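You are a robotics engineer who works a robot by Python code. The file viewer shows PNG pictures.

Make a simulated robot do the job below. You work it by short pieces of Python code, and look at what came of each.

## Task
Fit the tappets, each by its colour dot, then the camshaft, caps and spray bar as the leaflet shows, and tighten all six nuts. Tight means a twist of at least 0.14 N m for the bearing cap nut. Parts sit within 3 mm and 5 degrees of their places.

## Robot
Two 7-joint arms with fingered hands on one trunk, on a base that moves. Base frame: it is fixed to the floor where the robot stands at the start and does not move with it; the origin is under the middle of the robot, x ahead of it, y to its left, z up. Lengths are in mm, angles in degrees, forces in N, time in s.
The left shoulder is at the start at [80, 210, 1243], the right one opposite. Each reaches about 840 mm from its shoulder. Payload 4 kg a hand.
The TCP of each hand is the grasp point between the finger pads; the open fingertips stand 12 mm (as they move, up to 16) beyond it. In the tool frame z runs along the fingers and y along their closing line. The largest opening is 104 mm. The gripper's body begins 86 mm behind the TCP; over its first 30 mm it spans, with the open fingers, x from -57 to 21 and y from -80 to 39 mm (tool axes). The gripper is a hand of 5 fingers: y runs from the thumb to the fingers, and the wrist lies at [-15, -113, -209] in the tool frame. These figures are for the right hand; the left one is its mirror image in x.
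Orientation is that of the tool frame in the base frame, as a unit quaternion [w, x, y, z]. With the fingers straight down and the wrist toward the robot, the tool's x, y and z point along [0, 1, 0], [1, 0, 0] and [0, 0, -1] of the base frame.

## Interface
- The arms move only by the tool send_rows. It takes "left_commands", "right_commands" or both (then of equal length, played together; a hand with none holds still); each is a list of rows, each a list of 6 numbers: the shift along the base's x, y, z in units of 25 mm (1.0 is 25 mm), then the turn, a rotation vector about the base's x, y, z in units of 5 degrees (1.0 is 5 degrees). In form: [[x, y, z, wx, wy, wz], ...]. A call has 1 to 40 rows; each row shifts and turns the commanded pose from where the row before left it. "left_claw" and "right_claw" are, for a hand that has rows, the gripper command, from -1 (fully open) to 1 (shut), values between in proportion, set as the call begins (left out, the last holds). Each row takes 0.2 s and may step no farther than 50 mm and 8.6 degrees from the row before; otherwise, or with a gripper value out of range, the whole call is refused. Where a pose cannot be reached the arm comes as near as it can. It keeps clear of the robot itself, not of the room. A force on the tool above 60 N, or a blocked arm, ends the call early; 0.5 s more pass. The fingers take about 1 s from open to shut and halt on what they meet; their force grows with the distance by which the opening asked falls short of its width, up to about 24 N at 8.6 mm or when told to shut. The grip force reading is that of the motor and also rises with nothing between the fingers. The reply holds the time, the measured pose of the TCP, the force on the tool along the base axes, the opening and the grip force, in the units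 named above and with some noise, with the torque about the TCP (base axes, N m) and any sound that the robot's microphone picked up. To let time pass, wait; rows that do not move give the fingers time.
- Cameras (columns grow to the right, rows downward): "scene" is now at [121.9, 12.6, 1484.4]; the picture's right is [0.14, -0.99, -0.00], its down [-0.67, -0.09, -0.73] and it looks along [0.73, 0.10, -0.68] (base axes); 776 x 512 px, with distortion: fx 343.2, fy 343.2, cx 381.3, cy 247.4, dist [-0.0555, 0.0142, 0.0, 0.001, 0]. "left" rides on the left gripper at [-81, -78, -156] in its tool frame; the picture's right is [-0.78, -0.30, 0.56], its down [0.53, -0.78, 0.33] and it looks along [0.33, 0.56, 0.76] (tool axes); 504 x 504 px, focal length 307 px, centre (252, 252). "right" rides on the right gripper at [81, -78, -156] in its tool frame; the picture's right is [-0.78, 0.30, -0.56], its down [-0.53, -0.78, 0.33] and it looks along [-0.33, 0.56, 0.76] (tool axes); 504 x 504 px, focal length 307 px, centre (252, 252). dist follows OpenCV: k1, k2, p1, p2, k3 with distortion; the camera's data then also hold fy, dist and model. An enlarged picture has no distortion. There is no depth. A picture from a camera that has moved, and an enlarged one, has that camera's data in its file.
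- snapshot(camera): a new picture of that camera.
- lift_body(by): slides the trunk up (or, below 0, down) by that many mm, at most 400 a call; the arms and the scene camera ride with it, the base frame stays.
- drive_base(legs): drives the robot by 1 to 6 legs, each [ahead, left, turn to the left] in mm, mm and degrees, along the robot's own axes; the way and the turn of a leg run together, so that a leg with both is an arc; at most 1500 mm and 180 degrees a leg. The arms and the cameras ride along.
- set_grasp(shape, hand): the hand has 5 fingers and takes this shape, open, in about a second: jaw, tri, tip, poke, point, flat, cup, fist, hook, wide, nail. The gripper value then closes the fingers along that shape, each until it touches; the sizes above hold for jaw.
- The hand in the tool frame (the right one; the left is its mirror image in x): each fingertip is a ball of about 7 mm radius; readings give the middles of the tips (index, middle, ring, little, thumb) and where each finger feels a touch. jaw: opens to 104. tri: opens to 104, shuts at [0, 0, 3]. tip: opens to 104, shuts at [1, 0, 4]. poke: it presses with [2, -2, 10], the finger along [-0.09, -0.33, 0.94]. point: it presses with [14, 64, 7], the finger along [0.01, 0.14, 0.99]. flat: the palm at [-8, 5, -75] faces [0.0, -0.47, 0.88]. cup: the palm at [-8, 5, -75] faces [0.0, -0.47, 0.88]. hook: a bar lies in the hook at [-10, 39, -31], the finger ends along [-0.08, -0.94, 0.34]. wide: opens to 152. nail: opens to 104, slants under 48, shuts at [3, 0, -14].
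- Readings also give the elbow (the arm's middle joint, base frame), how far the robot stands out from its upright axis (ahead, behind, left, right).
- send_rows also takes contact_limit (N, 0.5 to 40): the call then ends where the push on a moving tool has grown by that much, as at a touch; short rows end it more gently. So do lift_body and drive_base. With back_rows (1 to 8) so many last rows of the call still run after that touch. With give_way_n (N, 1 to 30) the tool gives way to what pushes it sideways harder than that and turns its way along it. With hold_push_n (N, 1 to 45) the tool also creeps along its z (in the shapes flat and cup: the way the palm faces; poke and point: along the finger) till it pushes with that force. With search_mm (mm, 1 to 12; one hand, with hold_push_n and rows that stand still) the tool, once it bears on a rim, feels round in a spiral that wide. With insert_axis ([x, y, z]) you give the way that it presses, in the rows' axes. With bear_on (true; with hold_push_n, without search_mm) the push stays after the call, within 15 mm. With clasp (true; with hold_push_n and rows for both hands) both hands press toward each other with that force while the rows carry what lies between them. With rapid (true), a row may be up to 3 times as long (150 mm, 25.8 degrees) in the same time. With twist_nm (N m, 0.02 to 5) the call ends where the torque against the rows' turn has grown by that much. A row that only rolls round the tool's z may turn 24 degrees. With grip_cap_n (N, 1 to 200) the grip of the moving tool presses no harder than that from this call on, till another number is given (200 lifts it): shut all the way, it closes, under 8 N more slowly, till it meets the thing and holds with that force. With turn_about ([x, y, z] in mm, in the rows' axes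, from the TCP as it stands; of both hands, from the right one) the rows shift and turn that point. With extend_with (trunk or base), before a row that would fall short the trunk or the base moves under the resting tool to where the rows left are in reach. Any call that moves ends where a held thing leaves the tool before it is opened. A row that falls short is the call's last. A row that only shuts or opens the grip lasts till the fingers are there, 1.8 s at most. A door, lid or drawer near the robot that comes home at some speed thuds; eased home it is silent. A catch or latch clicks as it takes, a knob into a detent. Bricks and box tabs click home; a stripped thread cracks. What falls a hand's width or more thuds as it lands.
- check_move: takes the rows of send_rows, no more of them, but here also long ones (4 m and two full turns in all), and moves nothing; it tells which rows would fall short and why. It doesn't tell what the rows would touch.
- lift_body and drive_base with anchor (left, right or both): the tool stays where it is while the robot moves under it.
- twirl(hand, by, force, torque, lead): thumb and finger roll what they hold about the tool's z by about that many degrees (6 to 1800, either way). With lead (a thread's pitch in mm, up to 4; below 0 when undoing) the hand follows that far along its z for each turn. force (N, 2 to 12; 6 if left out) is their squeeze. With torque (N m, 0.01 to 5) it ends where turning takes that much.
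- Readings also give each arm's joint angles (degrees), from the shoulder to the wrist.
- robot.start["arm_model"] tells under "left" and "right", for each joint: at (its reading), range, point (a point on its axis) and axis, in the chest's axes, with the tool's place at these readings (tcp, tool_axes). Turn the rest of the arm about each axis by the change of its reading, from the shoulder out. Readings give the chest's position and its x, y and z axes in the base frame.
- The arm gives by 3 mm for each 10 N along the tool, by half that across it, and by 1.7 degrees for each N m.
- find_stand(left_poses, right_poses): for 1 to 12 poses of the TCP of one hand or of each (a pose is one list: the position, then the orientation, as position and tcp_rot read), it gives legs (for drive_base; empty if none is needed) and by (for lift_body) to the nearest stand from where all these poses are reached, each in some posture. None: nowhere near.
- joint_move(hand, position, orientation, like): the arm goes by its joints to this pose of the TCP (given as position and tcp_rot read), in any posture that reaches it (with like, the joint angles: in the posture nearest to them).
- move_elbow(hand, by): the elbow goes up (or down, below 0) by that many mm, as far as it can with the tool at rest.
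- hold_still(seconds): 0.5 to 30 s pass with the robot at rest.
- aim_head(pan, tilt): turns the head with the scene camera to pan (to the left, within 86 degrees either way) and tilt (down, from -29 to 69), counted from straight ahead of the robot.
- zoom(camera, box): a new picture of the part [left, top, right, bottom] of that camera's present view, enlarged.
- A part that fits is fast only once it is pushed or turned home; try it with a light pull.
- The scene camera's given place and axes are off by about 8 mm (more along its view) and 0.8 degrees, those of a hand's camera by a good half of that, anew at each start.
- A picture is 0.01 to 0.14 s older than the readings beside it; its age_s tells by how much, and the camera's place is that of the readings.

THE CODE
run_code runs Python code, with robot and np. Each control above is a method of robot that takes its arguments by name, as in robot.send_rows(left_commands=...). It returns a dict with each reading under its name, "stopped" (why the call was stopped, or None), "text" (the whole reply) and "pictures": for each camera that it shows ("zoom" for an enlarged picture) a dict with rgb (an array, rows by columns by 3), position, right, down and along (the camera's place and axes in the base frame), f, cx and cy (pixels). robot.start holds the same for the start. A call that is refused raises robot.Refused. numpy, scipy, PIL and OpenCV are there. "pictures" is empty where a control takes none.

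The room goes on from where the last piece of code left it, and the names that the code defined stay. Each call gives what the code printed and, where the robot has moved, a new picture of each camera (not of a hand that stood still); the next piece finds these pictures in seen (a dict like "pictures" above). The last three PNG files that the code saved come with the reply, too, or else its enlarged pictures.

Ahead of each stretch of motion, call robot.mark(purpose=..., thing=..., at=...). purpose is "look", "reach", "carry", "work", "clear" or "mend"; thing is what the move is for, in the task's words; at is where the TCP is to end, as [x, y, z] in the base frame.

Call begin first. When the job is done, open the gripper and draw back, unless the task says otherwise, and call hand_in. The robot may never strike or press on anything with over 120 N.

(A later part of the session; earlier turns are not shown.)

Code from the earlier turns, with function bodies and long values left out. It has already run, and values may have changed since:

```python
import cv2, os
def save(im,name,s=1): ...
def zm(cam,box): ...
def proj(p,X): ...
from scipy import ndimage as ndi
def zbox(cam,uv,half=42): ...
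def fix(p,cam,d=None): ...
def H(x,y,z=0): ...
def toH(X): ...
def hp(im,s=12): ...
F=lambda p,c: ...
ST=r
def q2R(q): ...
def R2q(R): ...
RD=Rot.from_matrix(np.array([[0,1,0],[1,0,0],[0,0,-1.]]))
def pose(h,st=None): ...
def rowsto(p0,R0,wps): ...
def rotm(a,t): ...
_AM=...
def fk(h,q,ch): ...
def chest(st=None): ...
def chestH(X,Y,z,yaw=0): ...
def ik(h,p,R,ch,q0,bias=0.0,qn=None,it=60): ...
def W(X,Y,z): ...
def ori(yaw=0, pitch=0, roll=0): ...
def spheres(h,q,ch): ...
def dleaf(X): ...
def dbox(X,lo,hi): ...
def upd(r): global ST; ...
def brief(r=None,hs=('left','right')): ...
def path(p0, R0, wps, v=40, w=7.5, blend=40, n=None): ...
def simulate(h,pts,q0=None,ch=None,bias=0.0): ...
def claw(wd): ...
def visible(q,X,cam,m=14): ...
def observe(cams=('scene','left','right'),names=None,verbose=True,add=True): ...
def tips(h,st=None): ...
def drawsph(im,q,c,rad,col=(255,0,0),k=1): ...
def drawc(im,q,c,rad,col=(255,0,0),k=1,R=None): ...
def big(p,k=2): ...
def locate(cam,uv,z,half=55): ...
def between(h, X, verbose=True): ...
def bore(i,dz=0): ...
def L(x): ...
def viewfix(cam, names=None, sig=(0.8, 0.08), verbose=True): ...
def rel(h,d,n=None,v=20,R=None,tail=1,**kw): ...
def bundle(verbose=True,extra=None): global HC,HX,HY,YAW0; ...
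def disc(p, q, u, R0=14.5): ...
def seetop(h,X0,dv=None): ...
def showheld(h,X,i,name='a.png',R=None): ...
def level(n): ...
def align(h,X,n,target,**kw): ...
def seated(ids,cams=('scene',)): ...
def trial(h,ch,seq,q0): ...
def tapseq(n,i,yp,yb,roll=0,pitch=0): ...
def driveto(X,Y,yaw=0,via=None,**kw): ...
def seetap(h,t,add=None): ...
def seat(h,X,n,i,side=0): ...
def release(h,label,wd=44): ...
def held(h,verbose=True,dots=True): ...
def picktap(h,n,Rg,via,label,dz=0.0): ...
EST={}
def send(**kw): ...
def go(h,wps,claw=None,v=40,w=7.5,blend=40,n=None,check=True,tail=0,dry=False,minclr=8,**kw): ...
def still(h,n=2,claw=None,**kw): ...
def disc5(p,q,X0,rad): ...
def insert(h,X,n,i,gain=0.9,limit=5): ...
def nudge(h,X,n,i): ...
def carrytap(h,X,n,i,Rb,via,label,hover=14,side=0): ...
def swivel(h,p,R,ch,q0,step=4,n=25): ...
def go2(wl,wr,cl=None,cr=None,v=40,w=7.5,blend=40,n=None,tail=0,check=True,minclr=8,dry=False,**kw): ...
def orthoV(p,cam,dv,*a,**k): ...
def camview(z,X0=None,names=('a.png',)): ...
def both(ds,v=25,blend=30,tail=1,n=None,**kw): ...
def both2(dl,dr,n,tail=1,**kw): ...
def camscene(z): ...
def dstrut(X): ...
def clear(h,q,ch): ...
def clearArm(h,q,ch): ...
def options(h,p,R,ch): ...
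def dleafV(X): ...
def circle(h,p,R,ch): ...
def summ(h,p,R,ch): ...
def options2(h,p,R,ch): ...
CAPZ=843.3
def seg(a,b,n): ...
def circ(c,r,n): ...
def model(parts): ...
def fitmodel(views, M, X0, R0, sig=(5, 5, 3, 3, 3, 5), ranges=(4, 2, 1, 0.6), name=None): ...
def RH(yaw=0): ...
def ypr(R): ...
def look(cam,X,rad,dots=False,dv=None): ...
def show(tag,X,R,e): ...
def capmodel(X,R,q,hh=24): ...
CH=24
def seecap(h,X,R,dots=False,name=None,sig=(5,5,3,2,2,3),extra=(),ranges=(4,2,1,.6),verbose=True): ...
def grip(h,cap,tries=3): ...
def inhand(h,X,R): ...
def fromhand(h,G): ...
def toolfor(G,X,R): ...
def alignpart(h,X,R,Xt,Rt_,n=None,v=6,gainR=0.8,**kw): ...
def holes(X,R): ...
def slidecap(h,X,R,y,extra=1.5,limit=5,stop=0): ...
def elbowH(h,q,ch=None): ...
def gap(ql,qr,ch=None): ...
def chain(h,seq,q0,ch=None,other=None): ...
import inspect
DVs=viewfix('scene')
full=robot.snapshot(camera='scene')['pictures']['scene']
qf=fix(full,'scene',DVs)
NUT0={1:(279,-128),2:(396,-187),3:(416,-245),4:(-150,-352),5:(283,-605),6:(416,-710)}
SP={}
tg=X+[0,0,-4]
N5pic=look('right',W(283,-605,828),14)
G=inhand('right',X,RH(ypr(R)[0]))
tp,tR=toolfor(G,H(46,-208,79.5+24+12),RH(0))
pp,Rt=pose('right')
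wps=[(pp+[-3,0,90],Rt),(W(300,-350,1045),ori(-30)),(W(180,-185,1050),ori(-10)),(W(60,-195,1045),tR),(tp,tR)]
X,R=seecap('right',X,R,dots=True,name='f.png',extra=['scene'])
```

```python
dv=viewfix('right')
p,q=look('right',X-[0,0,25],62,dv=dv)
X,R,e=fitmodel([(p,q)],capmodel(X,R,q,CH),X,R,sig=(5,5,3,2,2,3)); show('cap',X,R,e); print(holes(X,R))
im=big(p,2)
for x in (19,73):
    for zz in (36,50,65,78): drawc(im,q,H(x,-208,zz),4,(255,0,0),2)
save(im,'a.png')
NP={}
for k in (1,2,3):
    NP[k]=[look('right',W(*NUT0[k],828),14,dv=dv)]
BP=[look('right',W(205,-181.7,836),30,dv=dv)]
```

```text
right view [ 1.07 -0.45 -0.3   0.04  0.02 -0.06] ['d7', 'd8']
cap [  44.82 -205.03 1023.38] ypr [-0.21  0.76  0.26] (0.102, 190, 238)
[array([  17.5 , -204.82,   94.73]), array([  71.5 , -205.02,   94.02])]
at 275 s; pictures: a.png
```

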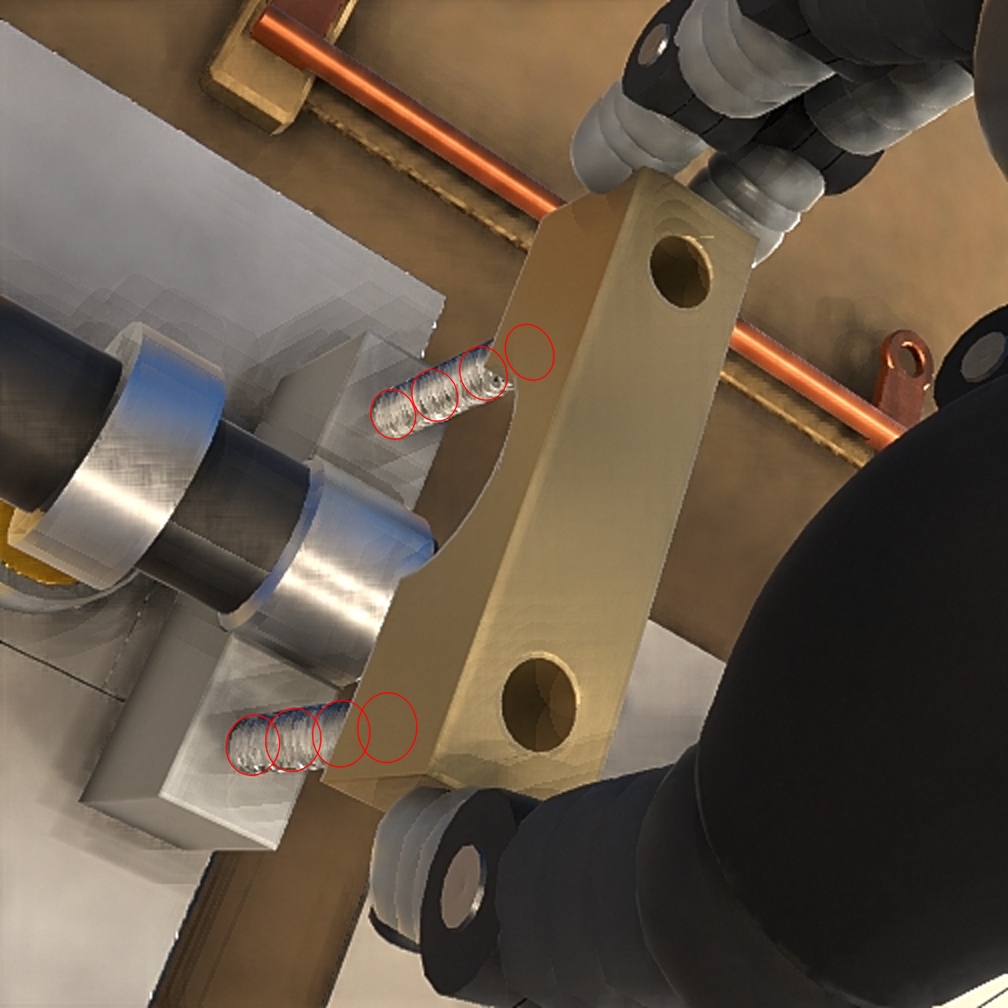

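```python
alignpart('right',X,R,H(46,-208,79.5+24+3),RH(0),contact_limit=3,gainR=0.6)
brief(hs=['right'])
G=(G[0],G[1])
X,R=fromhand('right',G)
dv=viewfix('right'); p,q=look('right',X-[0,0,20],60,dv=dv)
X,R,e=fitmodel([(p,q)],capmodel(X,R,q,CH),X,R,sig=(5,5,3,2,2,3)); show('cap',X,R,e); print(holes(X,R), inhand('right',X,R)[0])
im=big(p,2)
for x in (19,73):
    for zz in (36,50,65,78): drawc(im,q,H(x,-208,zz),4,(255,0,0),2)
save(im,'a.png')
```

```text
t=276.6 stop=None
right H(44.9,-210.0,1006.7) ypr(0.2,0.7,-0.1) F[-0.2, 0.0, -0.8] T[-0.01, 0.01, 0.01] w=68.0 g=14.0 elb(96,-471,1222) q[-28, 56, -95, 90, 22, -105, 117] clr(17, 'fing-leaflet')
chest H(-210,-360,1392)
{'right_touch': [[9.3, 38.9, 4.1], [-9.0, 37.8, 3.9], None, None, [0.1, -38.5, 3.0]], "right joints allow a turn about the tool's z of": [70.0, -100.0]}
right view [ 0.14 -0.21 -0.39  0.03 -0.01 -0.04] ['d7', 'd8']
cap [  45.67 -207.39 1010.5 ] ypr [-0.58  0.31 -0.28] (0.093, 191, 238)
[array([  18.54, -207.23,   81.64]), array([  72.54, -207.78,   81.35])] [ 2.58  0.86 -3.79]
at 277 s; pictures: scene, right, a.png
```

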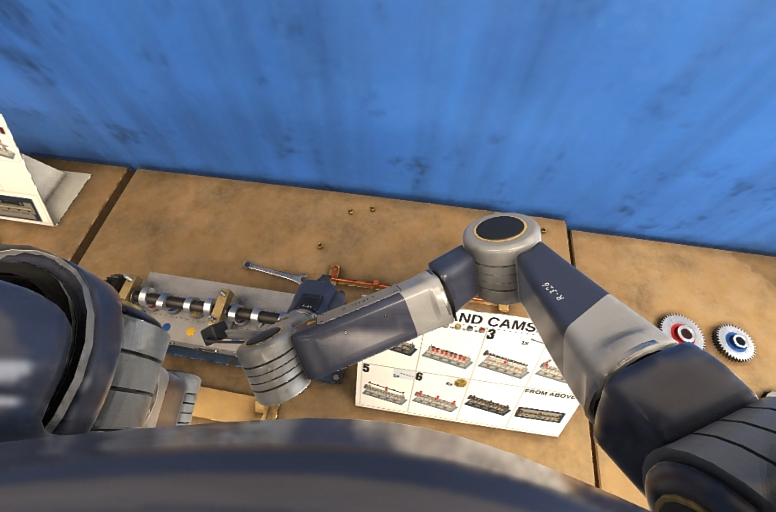

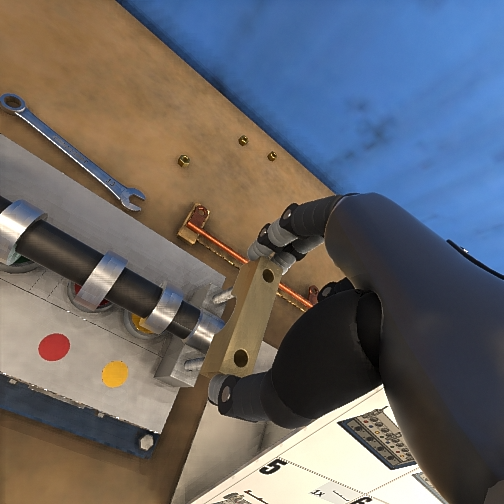

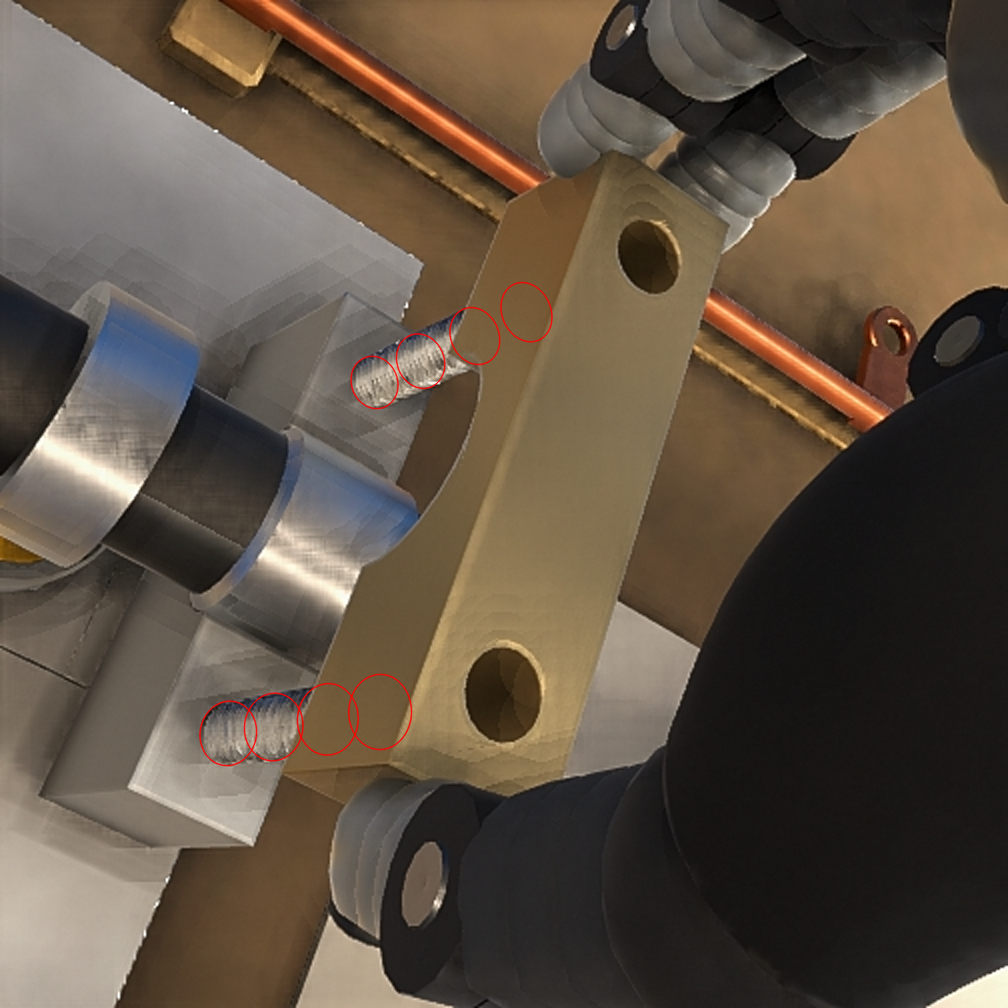

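```python
EST['right']=pose('right')[0]
slidecap('right',X,R,-208)
X,R=fromhand('right',G)
dv=viewfix('right'); p,q=look('right',X-[0,0,15],60,dv=dv)
X,R,e=fitmodel([(p,q)],capmodel(X,R,q,CH),X,R,sig=(5,5,3,2,2,3),name='f.png'); show('cap',X,R,e); print(holes(X,R), inhand('right',X,R)[0])
```

```text
t=279.9 stop=stopped in row 13 (right hand): the force on the tool changed by as much as was asked; the commanded pose now lies on the row's line, as far along as the tool got
right H(46.5,-209.9,961.6) ypr(0.3,0.6,-0.2) F[0.7, 3.0, -0.2] T[0.0, 0.05, 0.03] w=68.9 g=14.3 elb(87,-478,1213) q[-28, 52, -99, 85, 19, -99, 119] clr(18, 'palm-leaflet')
chest H(-211,-358,1392)
{'right_touch': [[9.5, 38.8, 3.4], [-10.1, 37.9, 4.3], None, None, [1.2, -38.1, 2.7]], "right joints allow a turn about the tool's z of": [80.0, -110.0], 'stopped in row 13 (right hand)': "the force on the tool changed by as much as was asked; the commanded pose now lies on the row's line, as far along as the tool got"}
right view [-0.99 -1.09  0.17  0.05 -0.04  0.01] ['d7', 'd8']
cap [  45.42 -207.71  966.8 ] ypr [-0.77  1.17  0.11] (0.06, 186, 238)
[array([  17.94, -207.3 ,   38.36]), array([  71.92, -208.02,   37.25])] [ 2.17 -0.97 -5.22]
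at 280 s; pictures: scene, right, f.png
```

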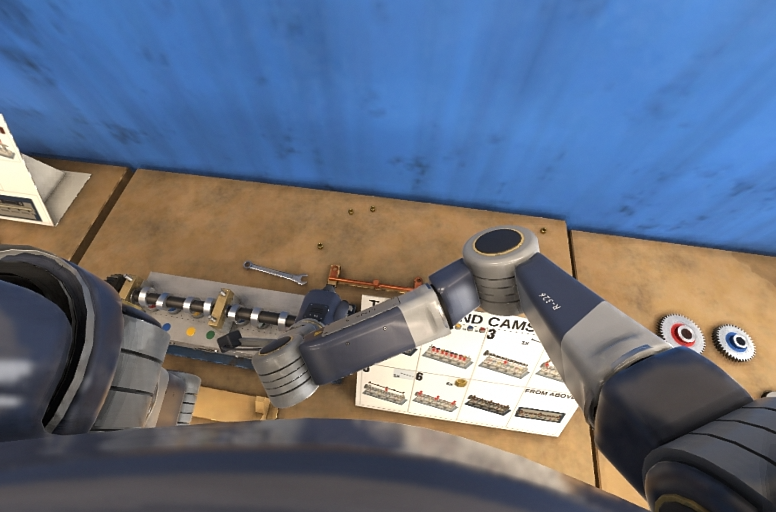

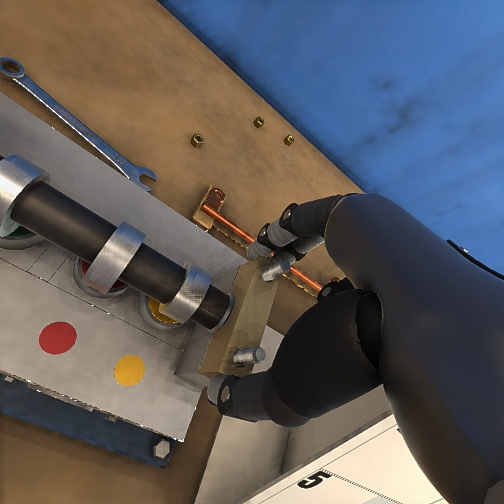

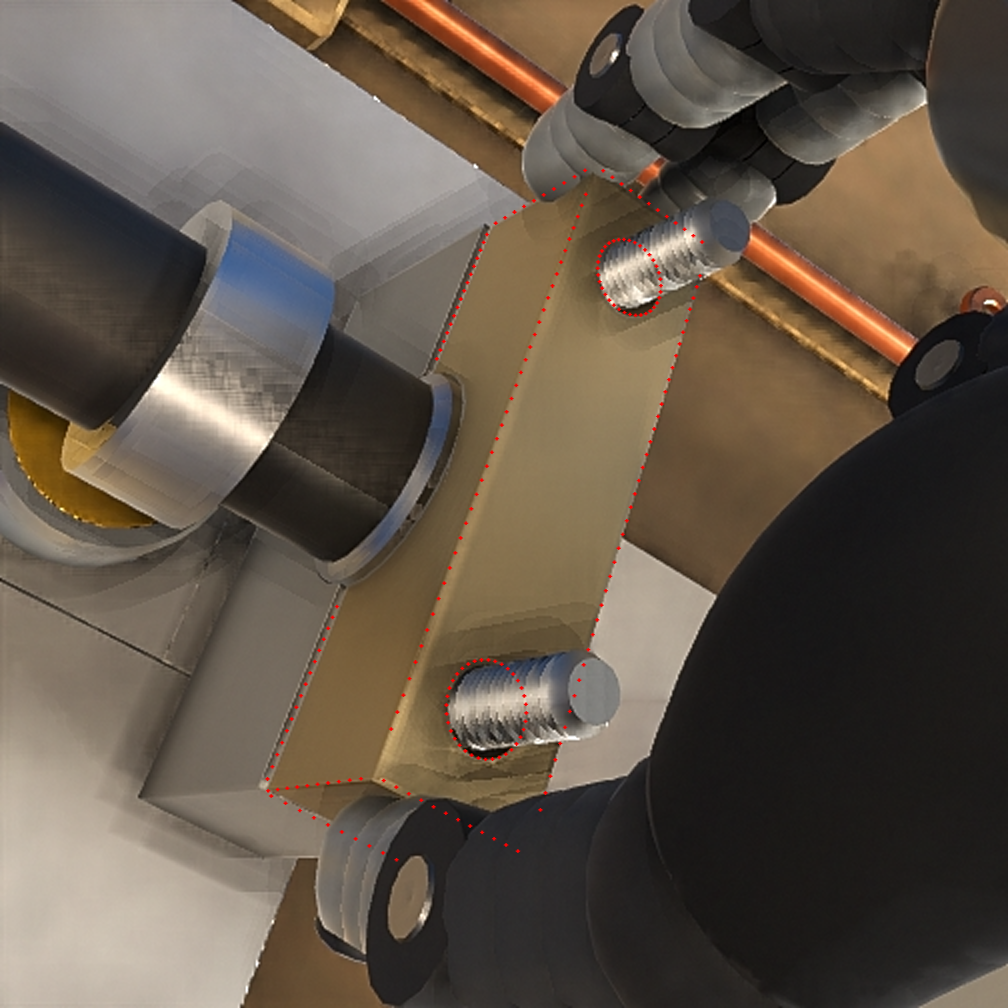

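```python
dvr=dv
for k in (1,2,3): NP[k].append(look('right',W(*NUT0[k],828),14,dv=dv))
BP.append(look('right',W(205,-181.7,836),30,dv=dv))
ims=[]
for k in range(5):
    p,q=SP['b%d'%k]; uv=proj(q,W(205,(-181.7,-289.5,-389.5,-489.5,-597.5)[k],836)).astype(int)
    c=p['rgb'][max(uv[1]-110,0):uv[1]+110,max(uv[0]-90,0):uv[0]+90]; ims.append(cv2.resize(c,(360,440),interpolation=cv2.INTER_CUBIC))
save(np.concatenate(ims,1),'a.png')
save(np.concatenate([BP[0][0]['rgb'],BP[1][0]['rgb']],1),'b.png',1.7)
print(_AM['left']['rng'].tolist(),_AM['right']['rng'].tolist())
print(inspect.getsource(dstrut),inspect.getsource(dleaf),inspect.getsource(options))
```

```text
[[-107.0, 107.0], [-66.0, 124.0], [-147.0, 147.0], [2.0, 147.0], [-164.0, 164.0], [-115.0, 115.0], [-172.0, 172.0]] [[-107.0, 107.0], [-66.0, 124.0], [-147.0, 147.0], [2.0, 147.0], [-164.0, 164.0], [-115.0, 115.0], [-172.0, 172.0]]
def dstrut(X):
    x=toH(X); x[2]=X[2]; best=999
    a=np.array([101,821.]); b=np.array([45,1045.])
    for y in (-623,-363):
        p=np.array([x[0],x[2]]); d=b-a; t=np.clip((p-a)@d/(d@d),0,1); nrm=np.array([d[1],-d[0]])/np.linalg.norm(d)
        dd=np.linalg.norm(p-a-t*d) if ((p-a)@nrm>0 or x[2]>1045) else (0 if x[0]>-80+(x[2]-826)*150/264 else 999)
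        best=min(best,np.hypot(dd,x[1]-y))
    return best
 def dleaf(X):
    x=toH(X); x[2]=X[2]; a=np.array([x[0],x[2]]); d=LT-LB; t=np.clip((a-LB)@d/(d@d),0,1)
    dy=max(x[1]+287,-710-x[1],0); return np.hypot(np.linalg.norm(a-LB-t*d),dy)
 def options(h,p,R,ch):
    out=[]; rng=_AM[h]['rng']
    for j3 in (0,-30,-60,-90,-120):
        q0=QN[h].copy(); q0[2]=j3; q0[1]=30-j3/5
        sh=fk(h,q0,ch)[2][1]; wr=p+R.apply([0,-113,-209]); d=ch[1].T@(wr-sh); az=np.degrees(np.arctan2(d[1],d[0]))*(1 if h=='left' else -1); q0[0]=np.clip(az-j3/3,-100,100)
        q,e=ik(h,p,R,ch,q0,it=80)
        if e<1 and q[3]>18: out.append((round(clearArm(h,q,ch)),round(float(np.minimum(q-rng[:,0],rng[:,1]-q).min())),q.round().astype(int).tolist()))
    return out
at 280 s; pictures: a.png, b.png
```

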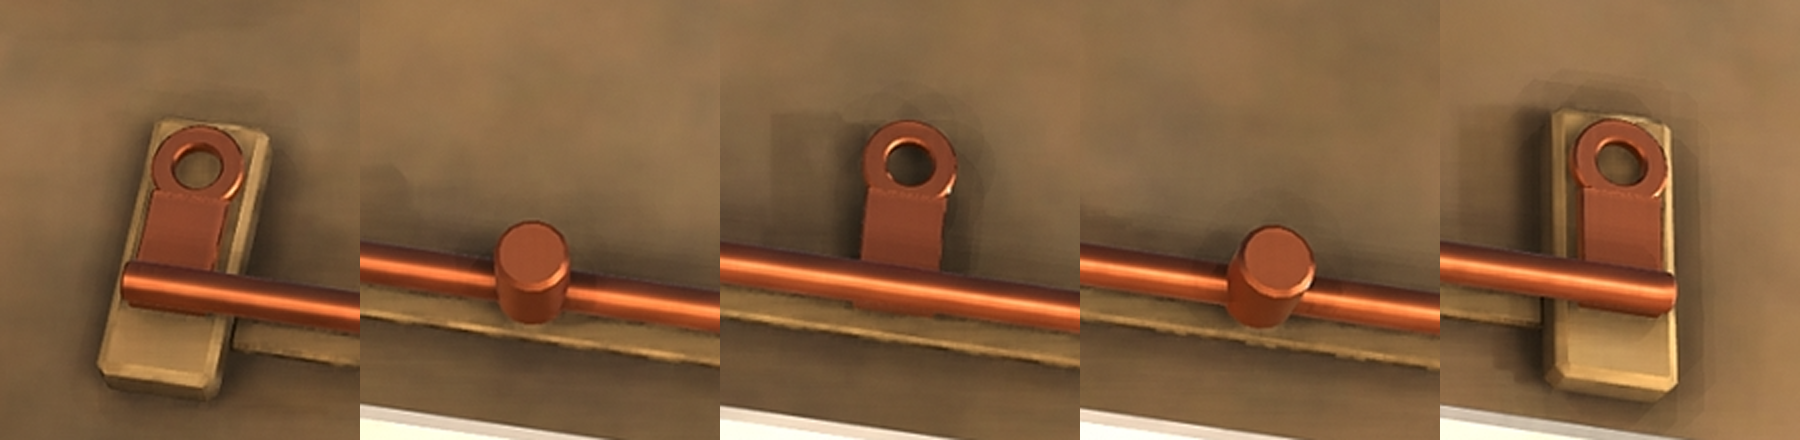

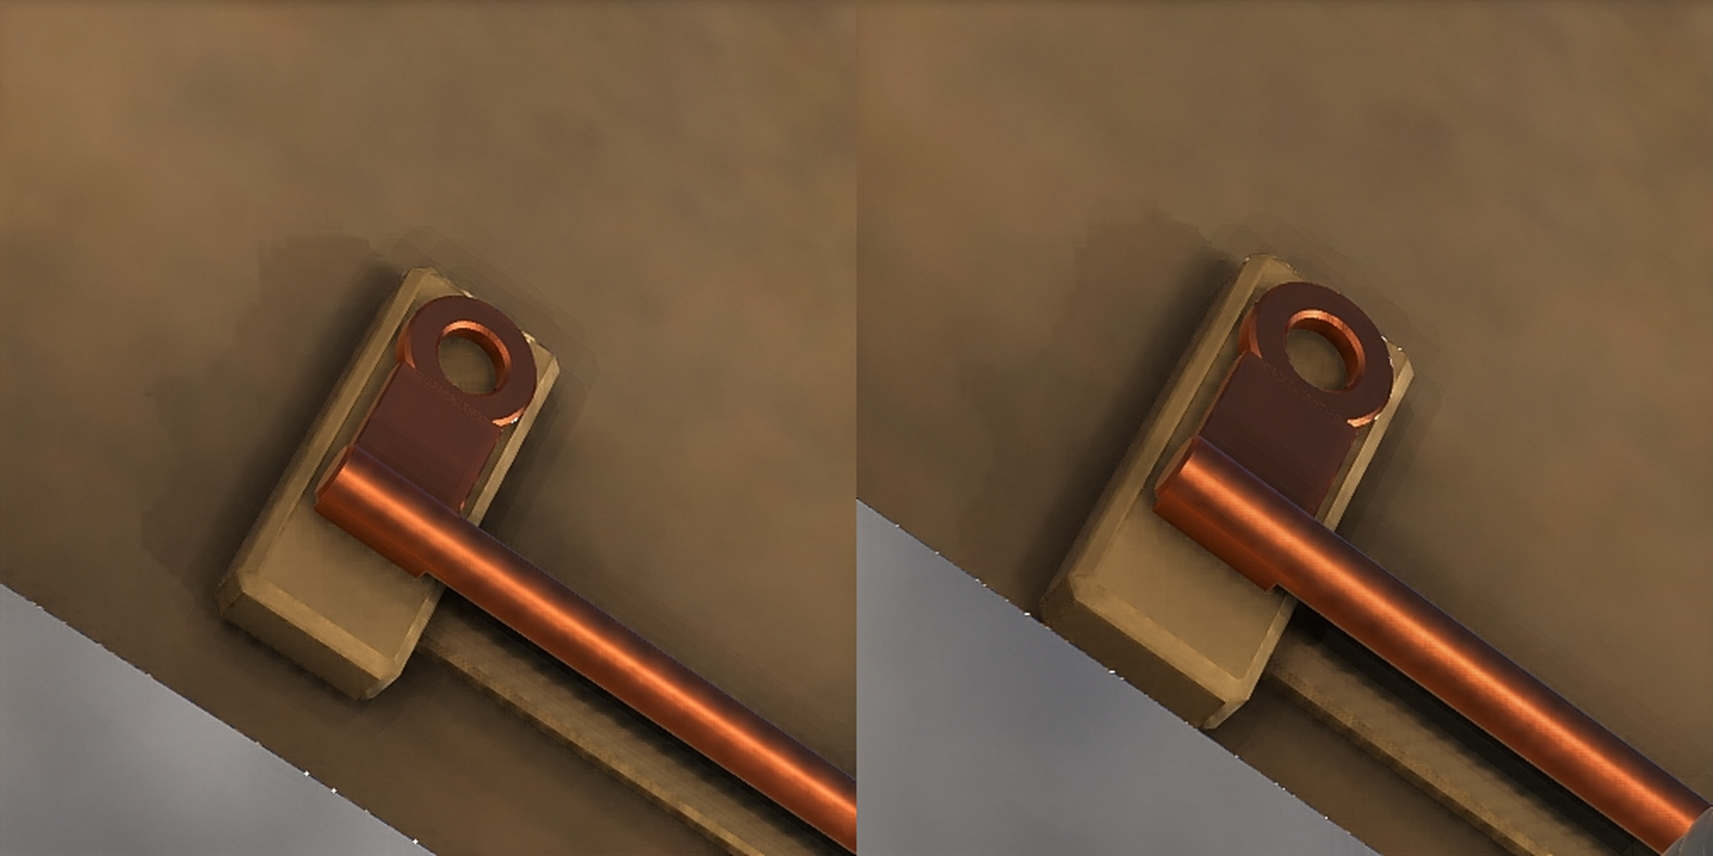

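```python
ch=chest()
def summ2(h,p,R,ch):
    o=options2(h,p,R,ch)
    if not o: return None
    o=[(min(a,clear(h,q,ch)[0]+15),m,el,q) for a,m,el,q in o]
    good=[x for x in o if x[0]>20 and x[1]>4]
    if not good: return ('none',max(o,key=lambda x:min(x[0],x[1]*4)))
    return [good[0],good[len(good)//2],good[-1]]
for yw in (-45,-60,-75,-90):
    print('L knob',yw,summ2('left',W(191,-289.5,851),ori(yw),ch))
for yw in (60,75,90,105):
    print('R knob',yw,summ2('right',W(191,-489.5,851),ori(yw),ch))
for pt in (0,-15,-25):
    print('L tube',pt,summ2('left',W(191,-239.5,840),ori(0,pt),ch))
    print('R tube',pt,summ2('right',W(191,-539.5,840),ori(0,pt),ch))
```

```text
L knob -45 [(22, 60, 1094, [38, -6, -42, 84, 24, -53, -51]), (21, 61, 1093, [23, -5, -30, 84, 24, -52, -48]), (21, 62, 1093, [-7, -4, -3, 84, 25, -51, -45])]
L knob -60 [(25, 11, 1112, [96, -21, -77, 80, 17, -70, -85]), (25, 54, 1090, [-42, 0, 35, 80, 33, -61, -64]), (22, 8, 1092, [-99, -6, 86, 80, 38, -57, -59])]
L knob -75 ('none', (7, 37, 1105, [-68, 19, 85, 75, 19, -78, -95]))
L knob -90 ('none', (13, 43, 1173, [47, 43, -104, 69, 86, -47, -73]))
R knob 60 ('none', (17, 5, 1292, [42, 68, -142, 80, 85, -1, -19]))
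R knob 75 [(29, 6, 1295, [39, 68, -141, 74, 154, -14, -97]), (31, 10, 1283, [42, 66, -137, 74, 138, -16, -86]), (27, 15, 1266, [46, 63, -132, 74, 122, -20, -76])]
R knob 90 [(44, 7, 1300, [34, 69, -140, 68, 157, -27, -109]), (33, 23, 1246, [45, 59, -124, 68, 119, -36, -89]), (45, 21, 1249, [-35, 60, 125, 68, -46, -81, -151])]
R knob 105 [(60, 9, 1296, [30, 69, -138, 61, 153, -39, -116]), (29, 35, 1217, [42, 53, -112, 61, 108, -53, -99]), (60, 13, 1264, [-30, 63, 127, 61, -61, -80, -159])]
L tube 0 ('none', (-9, 53, 1102, [22, -13, -31, 87, -17, -40, 17]))
R tube 0 ('none', (-38, 52, 1103, [25, -14, -22, 88, -2, -39, -4]))
L tube -15 [(24, 38, 1092, [69, -6, -78, 83, -10, -61, 11]), (29, 54, 1091, [-18, -1, 2, 83, -7, -61, 18]), (33, 10, 1092, [-97, -5, 77, 83, -4, -62, 24])]
R tube -15 ('none', (-45, 5, 1139, [102, -32, -68, 84, -18, -55, -34]))
L tube -25 [(64, 6, 1312, [20, 72, -141, 77, 57, -36, 89]), (45, 43, 1091, [17, 8, -35, 77, 1, -72, 18]), (45, 7, 1308, [-47, 71, 140, 77, -60, -31, -58])]
R tube -25 [(45, 9, 1299, [33, 69, -138, 78, 55, -37, 74]), (28, 20, 1257, [-49, 61, 127, 78, -50, -44, -58]), (48, 5, 1314, [-37, 72, 142, 78, -57, -32, -73])]
at 280 s; pictures: none, as the robot has not moved
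```

```python
ch=chest()
def barseq(h,pt,off=150,yw=0):
    s=1 if h=='left' else -1; R=ori(yw,pt); y0=-389.5+s*off
    return [('hover',[(W(191,y0,880),R)]),('grip',[(W(191,y0,838),R)]),('up',[(W(200,y0+20,1020),R)]),('left',[(W(180,s*off-60,1030),R)]),('over',[(W(46,s*off,1005),R)]),('seat',[(W(46,s*off,971),R)])]
for pt in (-20,-25):
    print('right',pt)
    pre=[('lift',[(W(50,-200,1030),ori(0))]),('round',[(W(200,-220,1040),ori(0,-5)),(W(230,-450,1030),ori(0,pt))]),('above',[(W(200,-539,980),ori(0,pt))])]
    q=chain('right',pre+barseq('right',pt),ST['right_joint angles'])
    print('left',pt)
    pre=[('a',[(W(120,60,1070),ori(20,-10))]),('above',[(W(191,-220,1010),ori(0,pt))])]
    q=chain('left',pre+barseq('left',pt),ST['left_joint angles'])
```

```text
right -20
lift [-29, 58, -91, 91, 25, -107, 115] 0.1 (20, 'palm-leaflet', 0) arm 83 [  99. -467. 1232.] 
round [34, 63, -94, 97, 48, -82, 64] 0.0 (27, 'fing-leaflet', 0) arm 107 [  74. -739. 1256.] 
above [56, 60, -106, 102, 43, -72, 55] 0.0 (81, 'w7-leaflet', 4) arm 83 [  -7. -800. 1246.] 
hover [57, 51, -116, 89, 33, -59, 55] 0.0 (15, 'fore-leaflet', 4) arm 16 [ -23. -781. 1209.] 
grip [55, 47, -117, 81, 31, -53, 55] 0.0 (-14, 'fore-leaflet', 2) arm -13 [ -23. -766. 1193.] 
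up [52, 62, -100, 106, 46, -79, 58] 0.0 (-3, 'fore-leaflet', 0) arm 105 [  11. -793. 1253.] 
left [-14, 64, -81, 72, 45, -88, 84] 0.0 (70, 'thumb-leaflet', 6) arm 111 [ 131. -527. 1257.] 
over [-32, 60, -82, 74, 42, -93, 103] 0.0 (60, 'palm-studs', 5) arm 89 [  96. -452. 1238.] 
seat [-32, 57, -84, 70, 40, -88, 103] 0.0 (26, 'palm-studs', 0) arm 75 [  89. -456. 1226.] 
left -20
a [70, 13, -23, 117, 17, -103, -18] 0.0 (105, 'elbow-studs', 9) arm 105 [-119. -101. 1094.] 
above [34, 15, -50, 107, 6, -100, 20] 0.0 (83, 'elbow-studs', 8) arm 83 [ -83. -101. 1097.] 
hover [35, 5, -53, 88, -2, -75, 19] 0.0 (42, 'fore-leaflet', 4) arm 41 [-127. -128. 1090.] 
grip [35, 4, -53, 80, -2, -67, 20] 0.0 (40, 'fore-leaflet', 0) arm 38 [-131. -131. 1090.] 
up [32, 18, -50, 106, 8, -102, 22] 0.0 (41, 'fore-leaflet', 0) arm 77 [ -68.  -95. 1101.] 
left [66, 29, -31, 90, 25, -100, -28] 0.0 (80, 'elbow-studs', 0) arm 101 [ -84.  -27. 1119.] 
over [87, 21, -26, 95, 24, -104, -53] 0.0 (60, 'palm-studs', 5) arm 122 [-132.  -59. 1104.] 
seat [88, 18, -26, 91, 23, -98, -56] 0.0 (26, 'palm-studs', 0) arm 106 [-135.  -74. 1099.] 
right -25
lift [-29, 58, -91, 91, 25, -107, 115] 0.1 (20, 'palm-leaflet', 0) arm 83 [  99. -467. 1232.] 
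round [32, 63, -91, 93, 53, -84, 60] 0.0 (27, 'fing-leaflet', 0) arm 105 [  79. -731. 1255.] 
above [53, 59, -102, 98, 48, -76, 51] 0.0 (93, 'fore-leaflet', 4) arm 94 [   3. -790. 1240.] 
hover [54, 50, -111, 85, 40, -63, 49] 0.0 (21, 'fore-leaflet', 4) arm 21 [ -15. -772. 1204.] 
grip [52, 46, -112, 77, 38, -57, 48] 0.0 (-4, 'fore-leaflet', 2) arm -5 [ -16. -757. 1188.] 
up [49, 61, -97, 101, 51, -83, 54] 0.0 (5, 'fore-leaflet', 0) arm 112 [  20. -783. 1248.] 
left [-15, 65, -79, 69, 51, -88, 80] 0.0 (76, 'thumb-leaflet', 6) arm 120 [ 132. -522. 1261.] 
over [-31, 60, -81, 72, 47, -91, 100] 0.0 (57, 'palm-studs', 5) arm 89 [  98. -456. 1238.] 
seat [-31, 57, -82, 68, 45, -86, 99] 0.0 (23, 'palm-studs', 0) arm 75 [  91. -461. 1225.] 
left -25
a [70, 13, -23, 117, 17, -103, -18] 0.0 (105, 'elbow-studs', 9) arm 105 [-119. -101. 1094.] 
above [30, 19, -48, 103, 11, -104, 22] 0.0 (75, 'elbow-studs', 8) arm 75 [ -62.  -95. 1102.] 
hover [31, 10, -51, 85, 3, -80, 21] 0.0 (51, 'fore-leaflet', 4) arm 52 [-103. -116. 1093.] 
grip [30, 10, -51, 77, 3, -72, 21] 0.1 (49, 'fore-leaflet', 0) arm 50 [-102. -117. 1093.] 
up [29, 22, -47, 102, 13, -105, 23] 0.0 (50, 'fore-leaflet', 0) arm 72 [ -48.  -90. 1107.] 
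left [64, 32, -32, 87, 24, -103, -26] 0.0 (74, 'elbow-studs', 0) arm 102 [ -74.  -16. 1127.] 
over [86, 23, -29, 93, 22, -106, -50] 0.0 (57, 'palm-studs', 5) arm 123 [-131.  -48. 1107.] 
seat [87, 20, -30, 90, 20, -100, -52] 0.0 (23, 'palm-studs', 0) arm 108 [-134.  -63. 1102.]
at 280 s; pictures: none, as the robot has not moved
```

```python
for pt in (-25,-30):
  pre=[('lift',[(W(50,-200,1030),ori(0))]),('round',[(W(200,-220,1040),ori(0,-5)),(W(230,-450,1030),ori(0,pt))]),('above',[(W(200,-539,960),ori(0,pt))])]
  q=chain('right',pre,ST['right_joint angles'])
  sw=swivel('right',W(200,-539,960),ori(0,pt),ch,q)
  for k,c,el,qq in sw:
    if 1270<el[2]<1345 and qq[2]<-100 and k%2==0:
        print('from',el,qq,c)
        chain('right',barseq('right',pt),qq)
```

```text
lift [-29, 58, -91, 91, 25, -107, 115] 0.1 (20, 'palm-leaflet', 0) arm 83 [  99. -467. 1232.] 
round [32, 63, -91, 93, 53, -84, 60] 0.0 (27, 'fing-leaflet', 0) arm 105 [  79. -731. 1255.] 
above [53, 57, -104, 95, 46, -73, 50] 0.0 (80, 'fore-leaflet', 4) arm 78 [  -0. -786. 1232.] 
from [50.0, -794.0, 1318.0] [46.0, 74.0, -118.0, 95.0, 58.0, -59.0, 62.0] (88, 'w7-leaflet')
hover [45, 65, -124, 85, 50, -51, 63] 0.0 (51, 'fore-leaflet', 3) arm 54 [  46. -779. 1274.] 
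grip [43, 59, -126, 77, 48, -47, 62] 0.0 (29, 'fore-leaflet', 2) arm 25 [  44. -763. 1247.] 
up [45, 80, -111, 101, 64, -67, 64] 0.0 (38, 'fore-leaflet', 0) arm 116 [  59. -795. 1346.] 
left [-14, 76, -96, 69, 66, -78, 86] 0.0 (76, 'thumb-leaflet', 6) arm 120 [ 153. -522. 1320.] 
over [-30, 72, -97, 72, 63, -81, 106] 0.0 (57, 'palm-studs', 5) arm 102 [ 124. -447. 1300.] 
seat [-31, 69, -99, 68, 61, -77, 106] 0.0 (23, 'palm-studs', 0) arm 86 [ 118. -445. 1286.] 
from [24.0, -796.0, 1274.0] [50.0, 66.0, -111.0, 95.0, 52.0, -66.0, 56.0] (88, 'w7-leaflet')
hover [49, 57, -118, 85, 45, -57, 56] 0.0 (38, 'fore-leaflet', 3) arm 35 [  17. -777. 1236.] 
grip [48, 53, -119, 77, 43, -52, 55] 0.0 (13, 'fore-leaflet', 2) arm 12 [  14. -765. 1218.] 
up [48, 70, -104, 101, 58, -75, 59] 0.0 (22, 'fore-leaflet', 0) arm 112 [  37. -795. 1293.] 
left [-14, 70, -87, 69, 58, -84, 83] 0.0 (76, 'thumb-leaflet', 6) arm 121 [ 144. -524. 1287.] 
over [-30, 65, -88, 72, 54, -87, 103] 0.0 (57, 'palm-studs', 5) arm 101 [ 112. -454. 1263.] 
seat [-31, 62, -90, 68, 52, -83, 103] 0.0 (23, 'palm-studs', 0) arm 84 [ 104. -453. 1250.] 
lift [-29, 58, -91, 91, 25, -107, 115] 0.1 (20, 'palm-leaflet', 0) arm 83 [  99. -467. 1232.] 
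round [30, 63, -88, 88, 57, -87, 56] 0.0 (27, 'fing-leaflet', 0) arm 103 [  84. -723. 1254.] 
above [50, 56, -100, 91, 51, -77, 46] 0.0 (79, 'fore-leaflet', 4) arm 78 [   8. -776. 1226.] 
from [55.0, -788.0, 1311.0] [45.0, 73.0, -115.0, 91.0, 65.0, -63.0, 56.0] (102, 'w7-leaflet')
hover [43, 64, -121, 81, 58, -54, 56] 0.0 (63, 'fore-leaflet', 3) arm 64 [  51. -771. 1269.] 
grip [41, 59, -122, 73, 57, -50, 54] 0.0 (40, 'fore-leaflet', 2) arm 41 [  50. -757. 1246.] 
up [43, 79, -108, 97, 70, -70, 59] 0.0 (48, 'fore-leaflet', 0) arm 130 [  65. -787. 1340.] 
left [-14, 76, -95, 64, 72, -78, 81] 0.0 (82, 'thumb-leaflet', 6) arm 132 [ 153. -522. 1320.] 
over [-29, 72, -96, 70, 68, -79, 102] 0.0 (53, 'palm-studs', 5) arm 102 [ 126. -451. 1300.] 
seat [-30, 69, -98, 66, 66, -76, 101] 0.0 (19, 'palm-studs', 0) arm 85 [ 120. -449. 1286.]
at 280 s; pictures: none, as the robot has not moved
```

```python
def tubeedges(X,R,q,y0,y1,n,r=4.0):
    c=R.inv().apply(q['position']-X); v=np.array([c[0],0,c[2]]); v/=np.linalg.norm(v); nn=np.array([v[2],0,-v[0]])
    return [seg(np.array([0,y0,0])+s*r*nn,np.array([0,y1,0])+s*r*nn,n) for s in (-1,1)]
def arc(c,r,a0,a1,n):
    t=np.radians(np.linspace(a0,a1,n)); return np.array(c,float)+r*np.stack([np.cos(t),np.sin(t),0*t],1),np.stack([-np.sin(t),np.cos(t),0*t],1)
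def eyemodel(ri=5.3,ro=9.0): return model([circ((0,0,0),ri,30),arc((0,0,0),ro,-90,90,20)])
E0=W(217.5,-181.7,834)
for vs in ([SP['b0'],BP[1]],[SP['b0'],BP[0]]):
    Xe,Re,e=fitmodel(vs,eyemodel(),E0,RH(0),sig=(5,5,5,.1,.1,.1),ranges=(2,1,.6,.4),name='f.png'); show('eye',Xe,Re,e)
# tube in each view at several heights
for nm,v in (('scene',SP['b0']),('hand0',BP[0]),('hand1',BP[1])):
    for zz in (834,836,838):
        X0=W(191,-389.5,zz); Xt,Rt_,e=fitmodel([v],model(tubeedges(X0,RH(0),v[1],175,197,20)),X0,RH(0),sig=(5,.01,.01,.01,.01,.01),ranges=(2,1,.6,.4))
        Xe,Re,e2=fitmodel([v],eyemodel(),W(217.5,-181.7,zz),RH(0),sig=(5,5,.01,.01,.01,.01),ranges=(2,1,.6,.4))
        print(nm,zz,'tube X',toH(Xt)[0].round(2),e,'eye',toH(Xe)[:2],e2)
```

```text
eye [ 217.91 -181.94  835.79] ypr [ 0. -0.  0.] (0.042, 98, 100)
eye [ 217.71 -182.06  836.17] ypr [0. 0. 0.] (0.035, 98, 100)
scene 834 tube X 190.04 (0.05, 40, 40) eye [ 218.64 -181.6 ] (0.038, 48, 50)
scene 836 tube X 190.84 (0.002, 40, 40) eye [ 217.86 -181.95] (0.03, 49, 50)
scene 838 tube X 190.11 (0.012, 40, 40) eye [ 217.03 -182.39] (0.026, 49, 50)
hand0 834 tube X 192.18 (0.04, 40, 40) eye [ 219.33 -182.44] (0.042, 48, 50)
hand0 836 tube X 190.91 (0.05, 40, 40) eye [ 217.84 -182.1 ] (0.039, 49, 50)
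hand0 838 tube X 189.64 (0.044, 40, 40) eye [ 216.34 -181.75] (0.038, 50, 50)
hand1 834 tube X 189.32 (0.069, 39, 40) eye [ 219.57 -182.19] (0.056, 48, 50)
hand1 836 tube X 190.94 (0.04, 40, 40) eye [ 217.76 -181.84] (0.044, 49, 50)
hand1 838 tube X 189.4 (0.059, 40, 40) eye [ 215.94 -181.47] (0.048, 49, 50)
at 280 s; pictures: f.png
```

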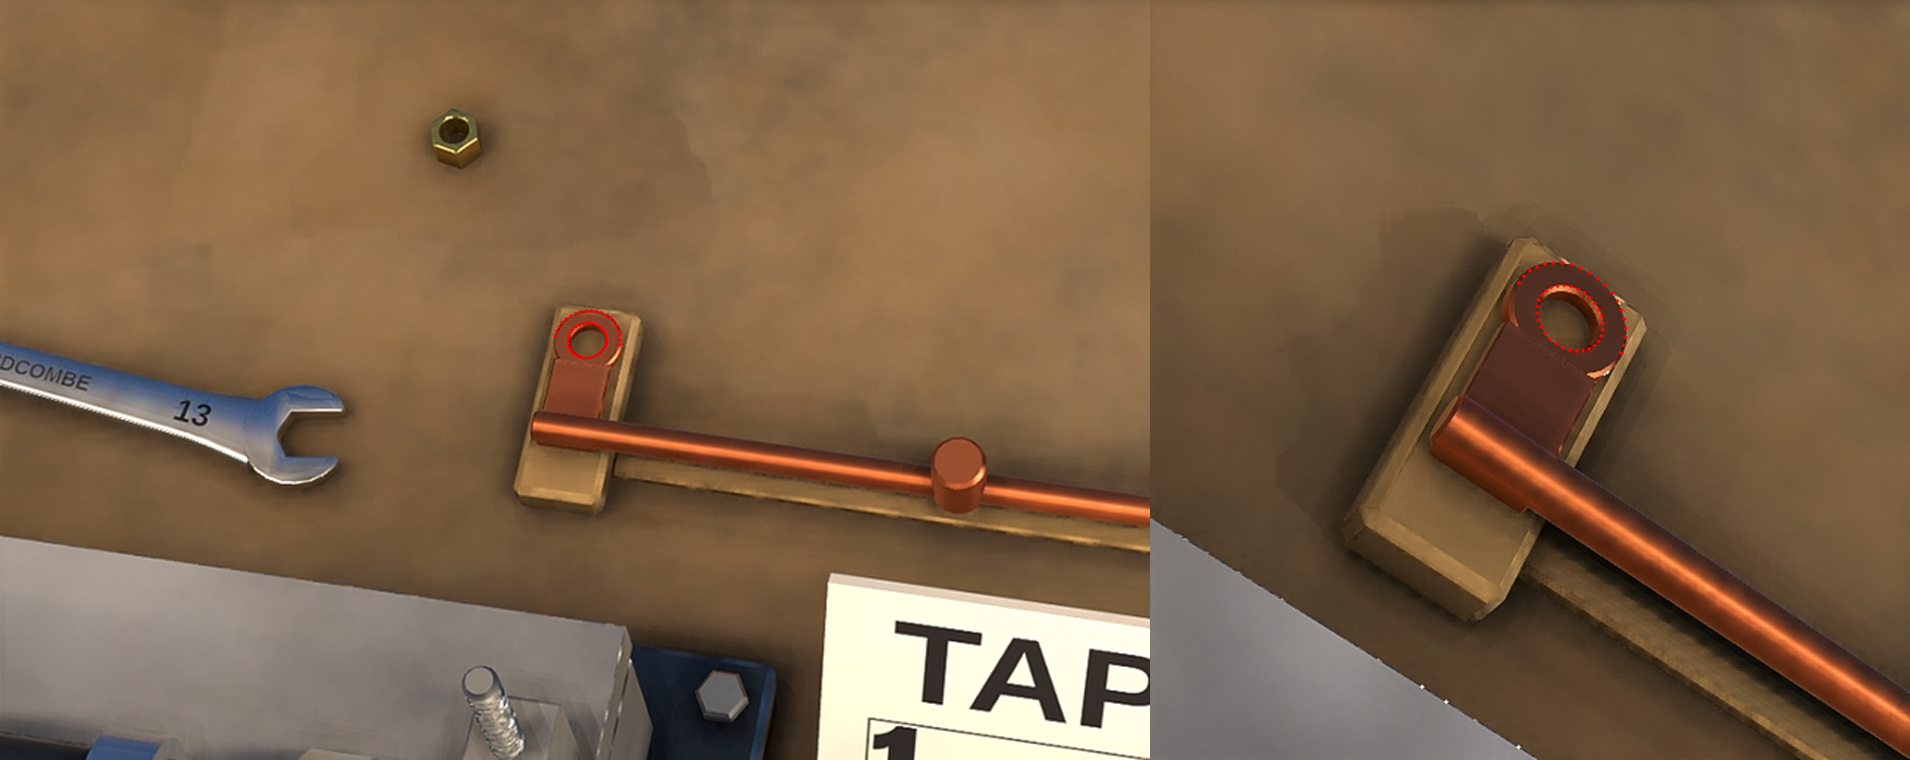

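```python
def sample(v,X):
    p,q=v; uv=proj(q,X.reshape(-1,3)).reshape(*X.shape[:-1],2)
    return np.stack([ndi.map_coordinates(p['rgb'][...,c].astype(float),[uv[...,1]-.5,uv[...,0]-.5],order=1,mode='nearest') for c in range(3)],-1)
def tubeprof(v,X,R,y0,y1,half=9,plot=False):
    # offset of the tube's outline across the line of sight
    c=R.inv().apply(v[1]['position']-X); d=np.array([c[0],0,c[2]]); d/=np.linalg.norm(d); nn=np.array([d[2],0,-d[0]])
    s=np.arange(-half,half+.01,.1); ys=np.linspace(y0,y1,15)
    P=X+R.apply((ys[:,None,None]*np.array([0,1,0])+s[None,:,None]*nn).reshape(-1,3)).reshape(len(ys),len(s),3)
    I=np.median(sample(v,P),0)
    return s,I,R.apply(nn)
X0=W(191,-389.5,837)
import matplotlib; 
```

```text
Traceback (most recent call last):
  File "code119", line 12, in <module>
    import matplotlib;
    ^^^^^^^^^^^^^^^^^
ModuleNotFoundError: No module named 'matplotlib'
at 280 s; pictures: none, as the robot has not moved
```

```python
X0=W(191,-389.5,837)
im=np.full((900,1100,3),255,np.uint8)
for j,(nm,v,y0,y1) in enumerate((('scene',SP['b0'],170,195),('hand0',BP[0],175,195),('hand1',BP[1],175,195))):
    s,I,nn=tubeprof(v,X0,RH(0),y0,y1); print(nm,nn)
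    for c,col in enumerate(((255,0,0),(0,160,0),(0,0,255))):
        cv2.polylines(im,[np.stack([550+s*55,300*j+290-I[:,c]],1).astype(np.int32)],False,col,1)
    cv2.polylines(im,[np.stack([550+s*55,300*j+290-120*I[:,0]/I[:,1]],1).astype(np.int32)],False,(0,0,0),1)
    im[300*j:300*j+25,55:55+990]=cv2.resize(I[None].astype(np.uint8),(990,25))
for g in range(-9,10): cv2.line(im,(550+g*55,0),(550+g*55,900),(200,200,200),1); cv2.putText(im,str(g),(552+g*55,45),0,.45,(0,0,0))
save(im,'a.png')
```

```text
scene [ 0.93 -0.05  0.37]
hand0 [ 0.83 -0.04  0.55]
hand1 [ 0.78 -0.04  0.62]
at 280 s; pictures: a.png
```

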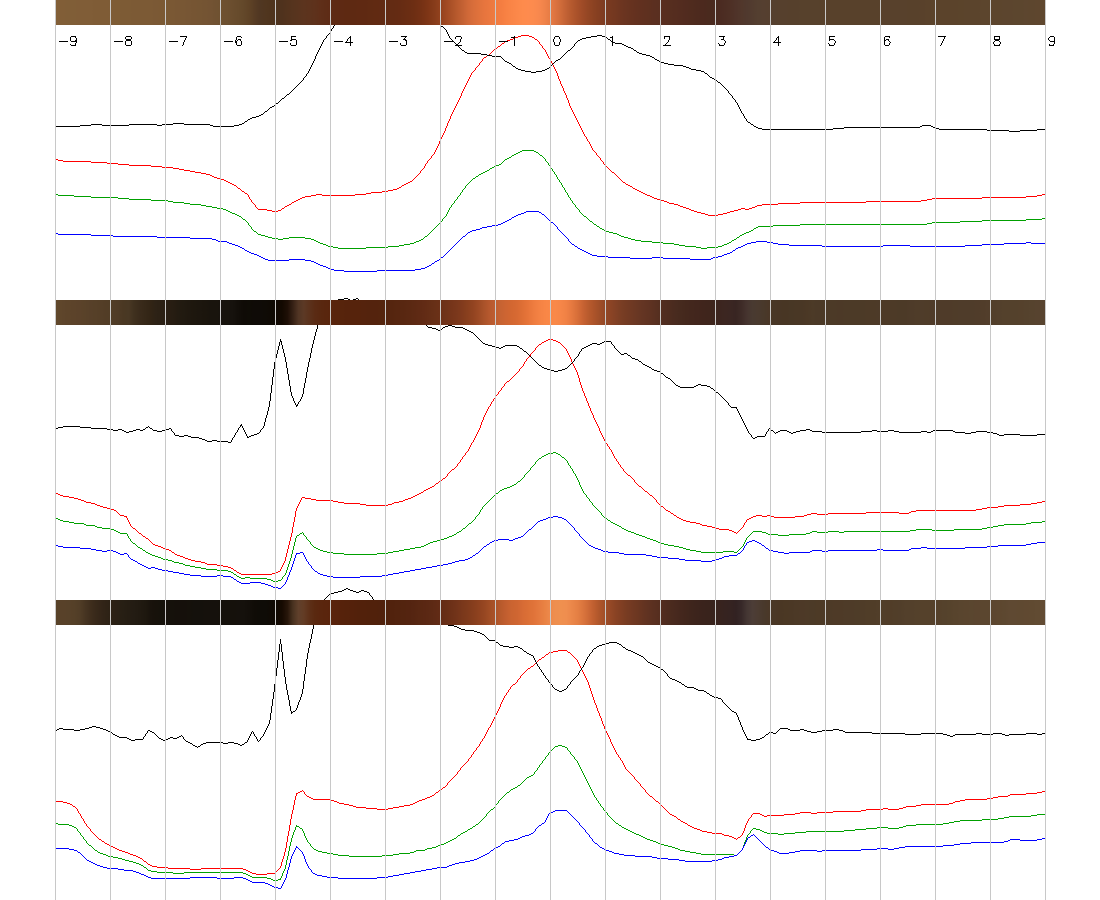

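```python
BAR0=(W(190.7,-389.7,836.3),RH(0))
via=release('right','third bearing cap',wd=88)
pp,R=pose('right')
go('right',[(pp+[0,2,30],R),(W(55,-200,1025),ori(0))],v=30)
brief(hs=['right'])
def sim2(wl,wr,v=40,n=None,blend=40):
    P={}
    for h,w in (('left',wl),('right',wr)):
        p0,R0=pose(h); P[h]=path(p0,R0,w,v,7.5,blend,n)
    n=max(len(a) for a in P.values())
    for h,w in (('left',wl),('right',wr)):
        p0,R0=pose(h); P[h]=path(p0,R0,w,v,7.5,blend,n)
    q={h:np.array(ST[h+'_joint angles']) for h in P}; ch=chest(); out=[]
    for i in range(n):
        for h in P: q[h],e=ik(h,*P[h][i],ch,q[h])
        out.append((gap(q['left'],q['right'],ch),clear('left',q['left'],ch),clear('right',q['right'],ch)))
    print(n,[min((o[k],i) for i,o in enumerate(out)) for k in range(3)],q['left'].round(),q['right'].round())
    return q
PT=-25
wl=[(W(120,60,1070),ori(20,-10)),(W(195,-215,1020),ori(0,PT)),(W(191,-239.7,895),ori(0,PT))]
wr=[(W(200,-220,1040),ori(0,-5)),(W(230,-450,1030),ori(0,PT)),(W(205,-539,970),ori(0,PT)),(W(195,-539.7,905),ori(0,PT))]
q=sim2(wl,wr); go2(wl,wr,dry=True)
```

```text
t=283.0 stop=None
right H(54.2,-199.3,1023.3) ypr(0.1,0.2,-0.3) F[-0.4, 0.0, 0.7] T[-0.02, -0.02, 0.0] w=88.3 g=0.1 elb(100,-468,1234) q[-29, 57, -92, 90, 24, -106, 114] clr(27, 'fing-leaflet')
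chest H(-211,-359,1392)
{"right joints allow a turn about the tool's z of": [70.0, -90.0]}
20 [((35, 'upper', 'wrist'), 0), ((54, 'fore-leaflet'), 19), ((29, 'fing-leaflet'), 0)] [ 31.  10. -51.  87.   4. -82.  21.] [  54.   52. -109.   88.   41.  -66.   49.]
20 every row is in reach {'left': (array([ 31.,  10., -51.,  87.,   4., -82.,  21.]), np.float64(0.0), (54, 'fore-leaflet', 19)), 'right': (array([  54.,   52., -109.,   88.,   41.,  -66.,   49.]), np.float64(0.0), (29, 'fing-leaflet', 0))}
at 283 s; pictures: scene, right
```

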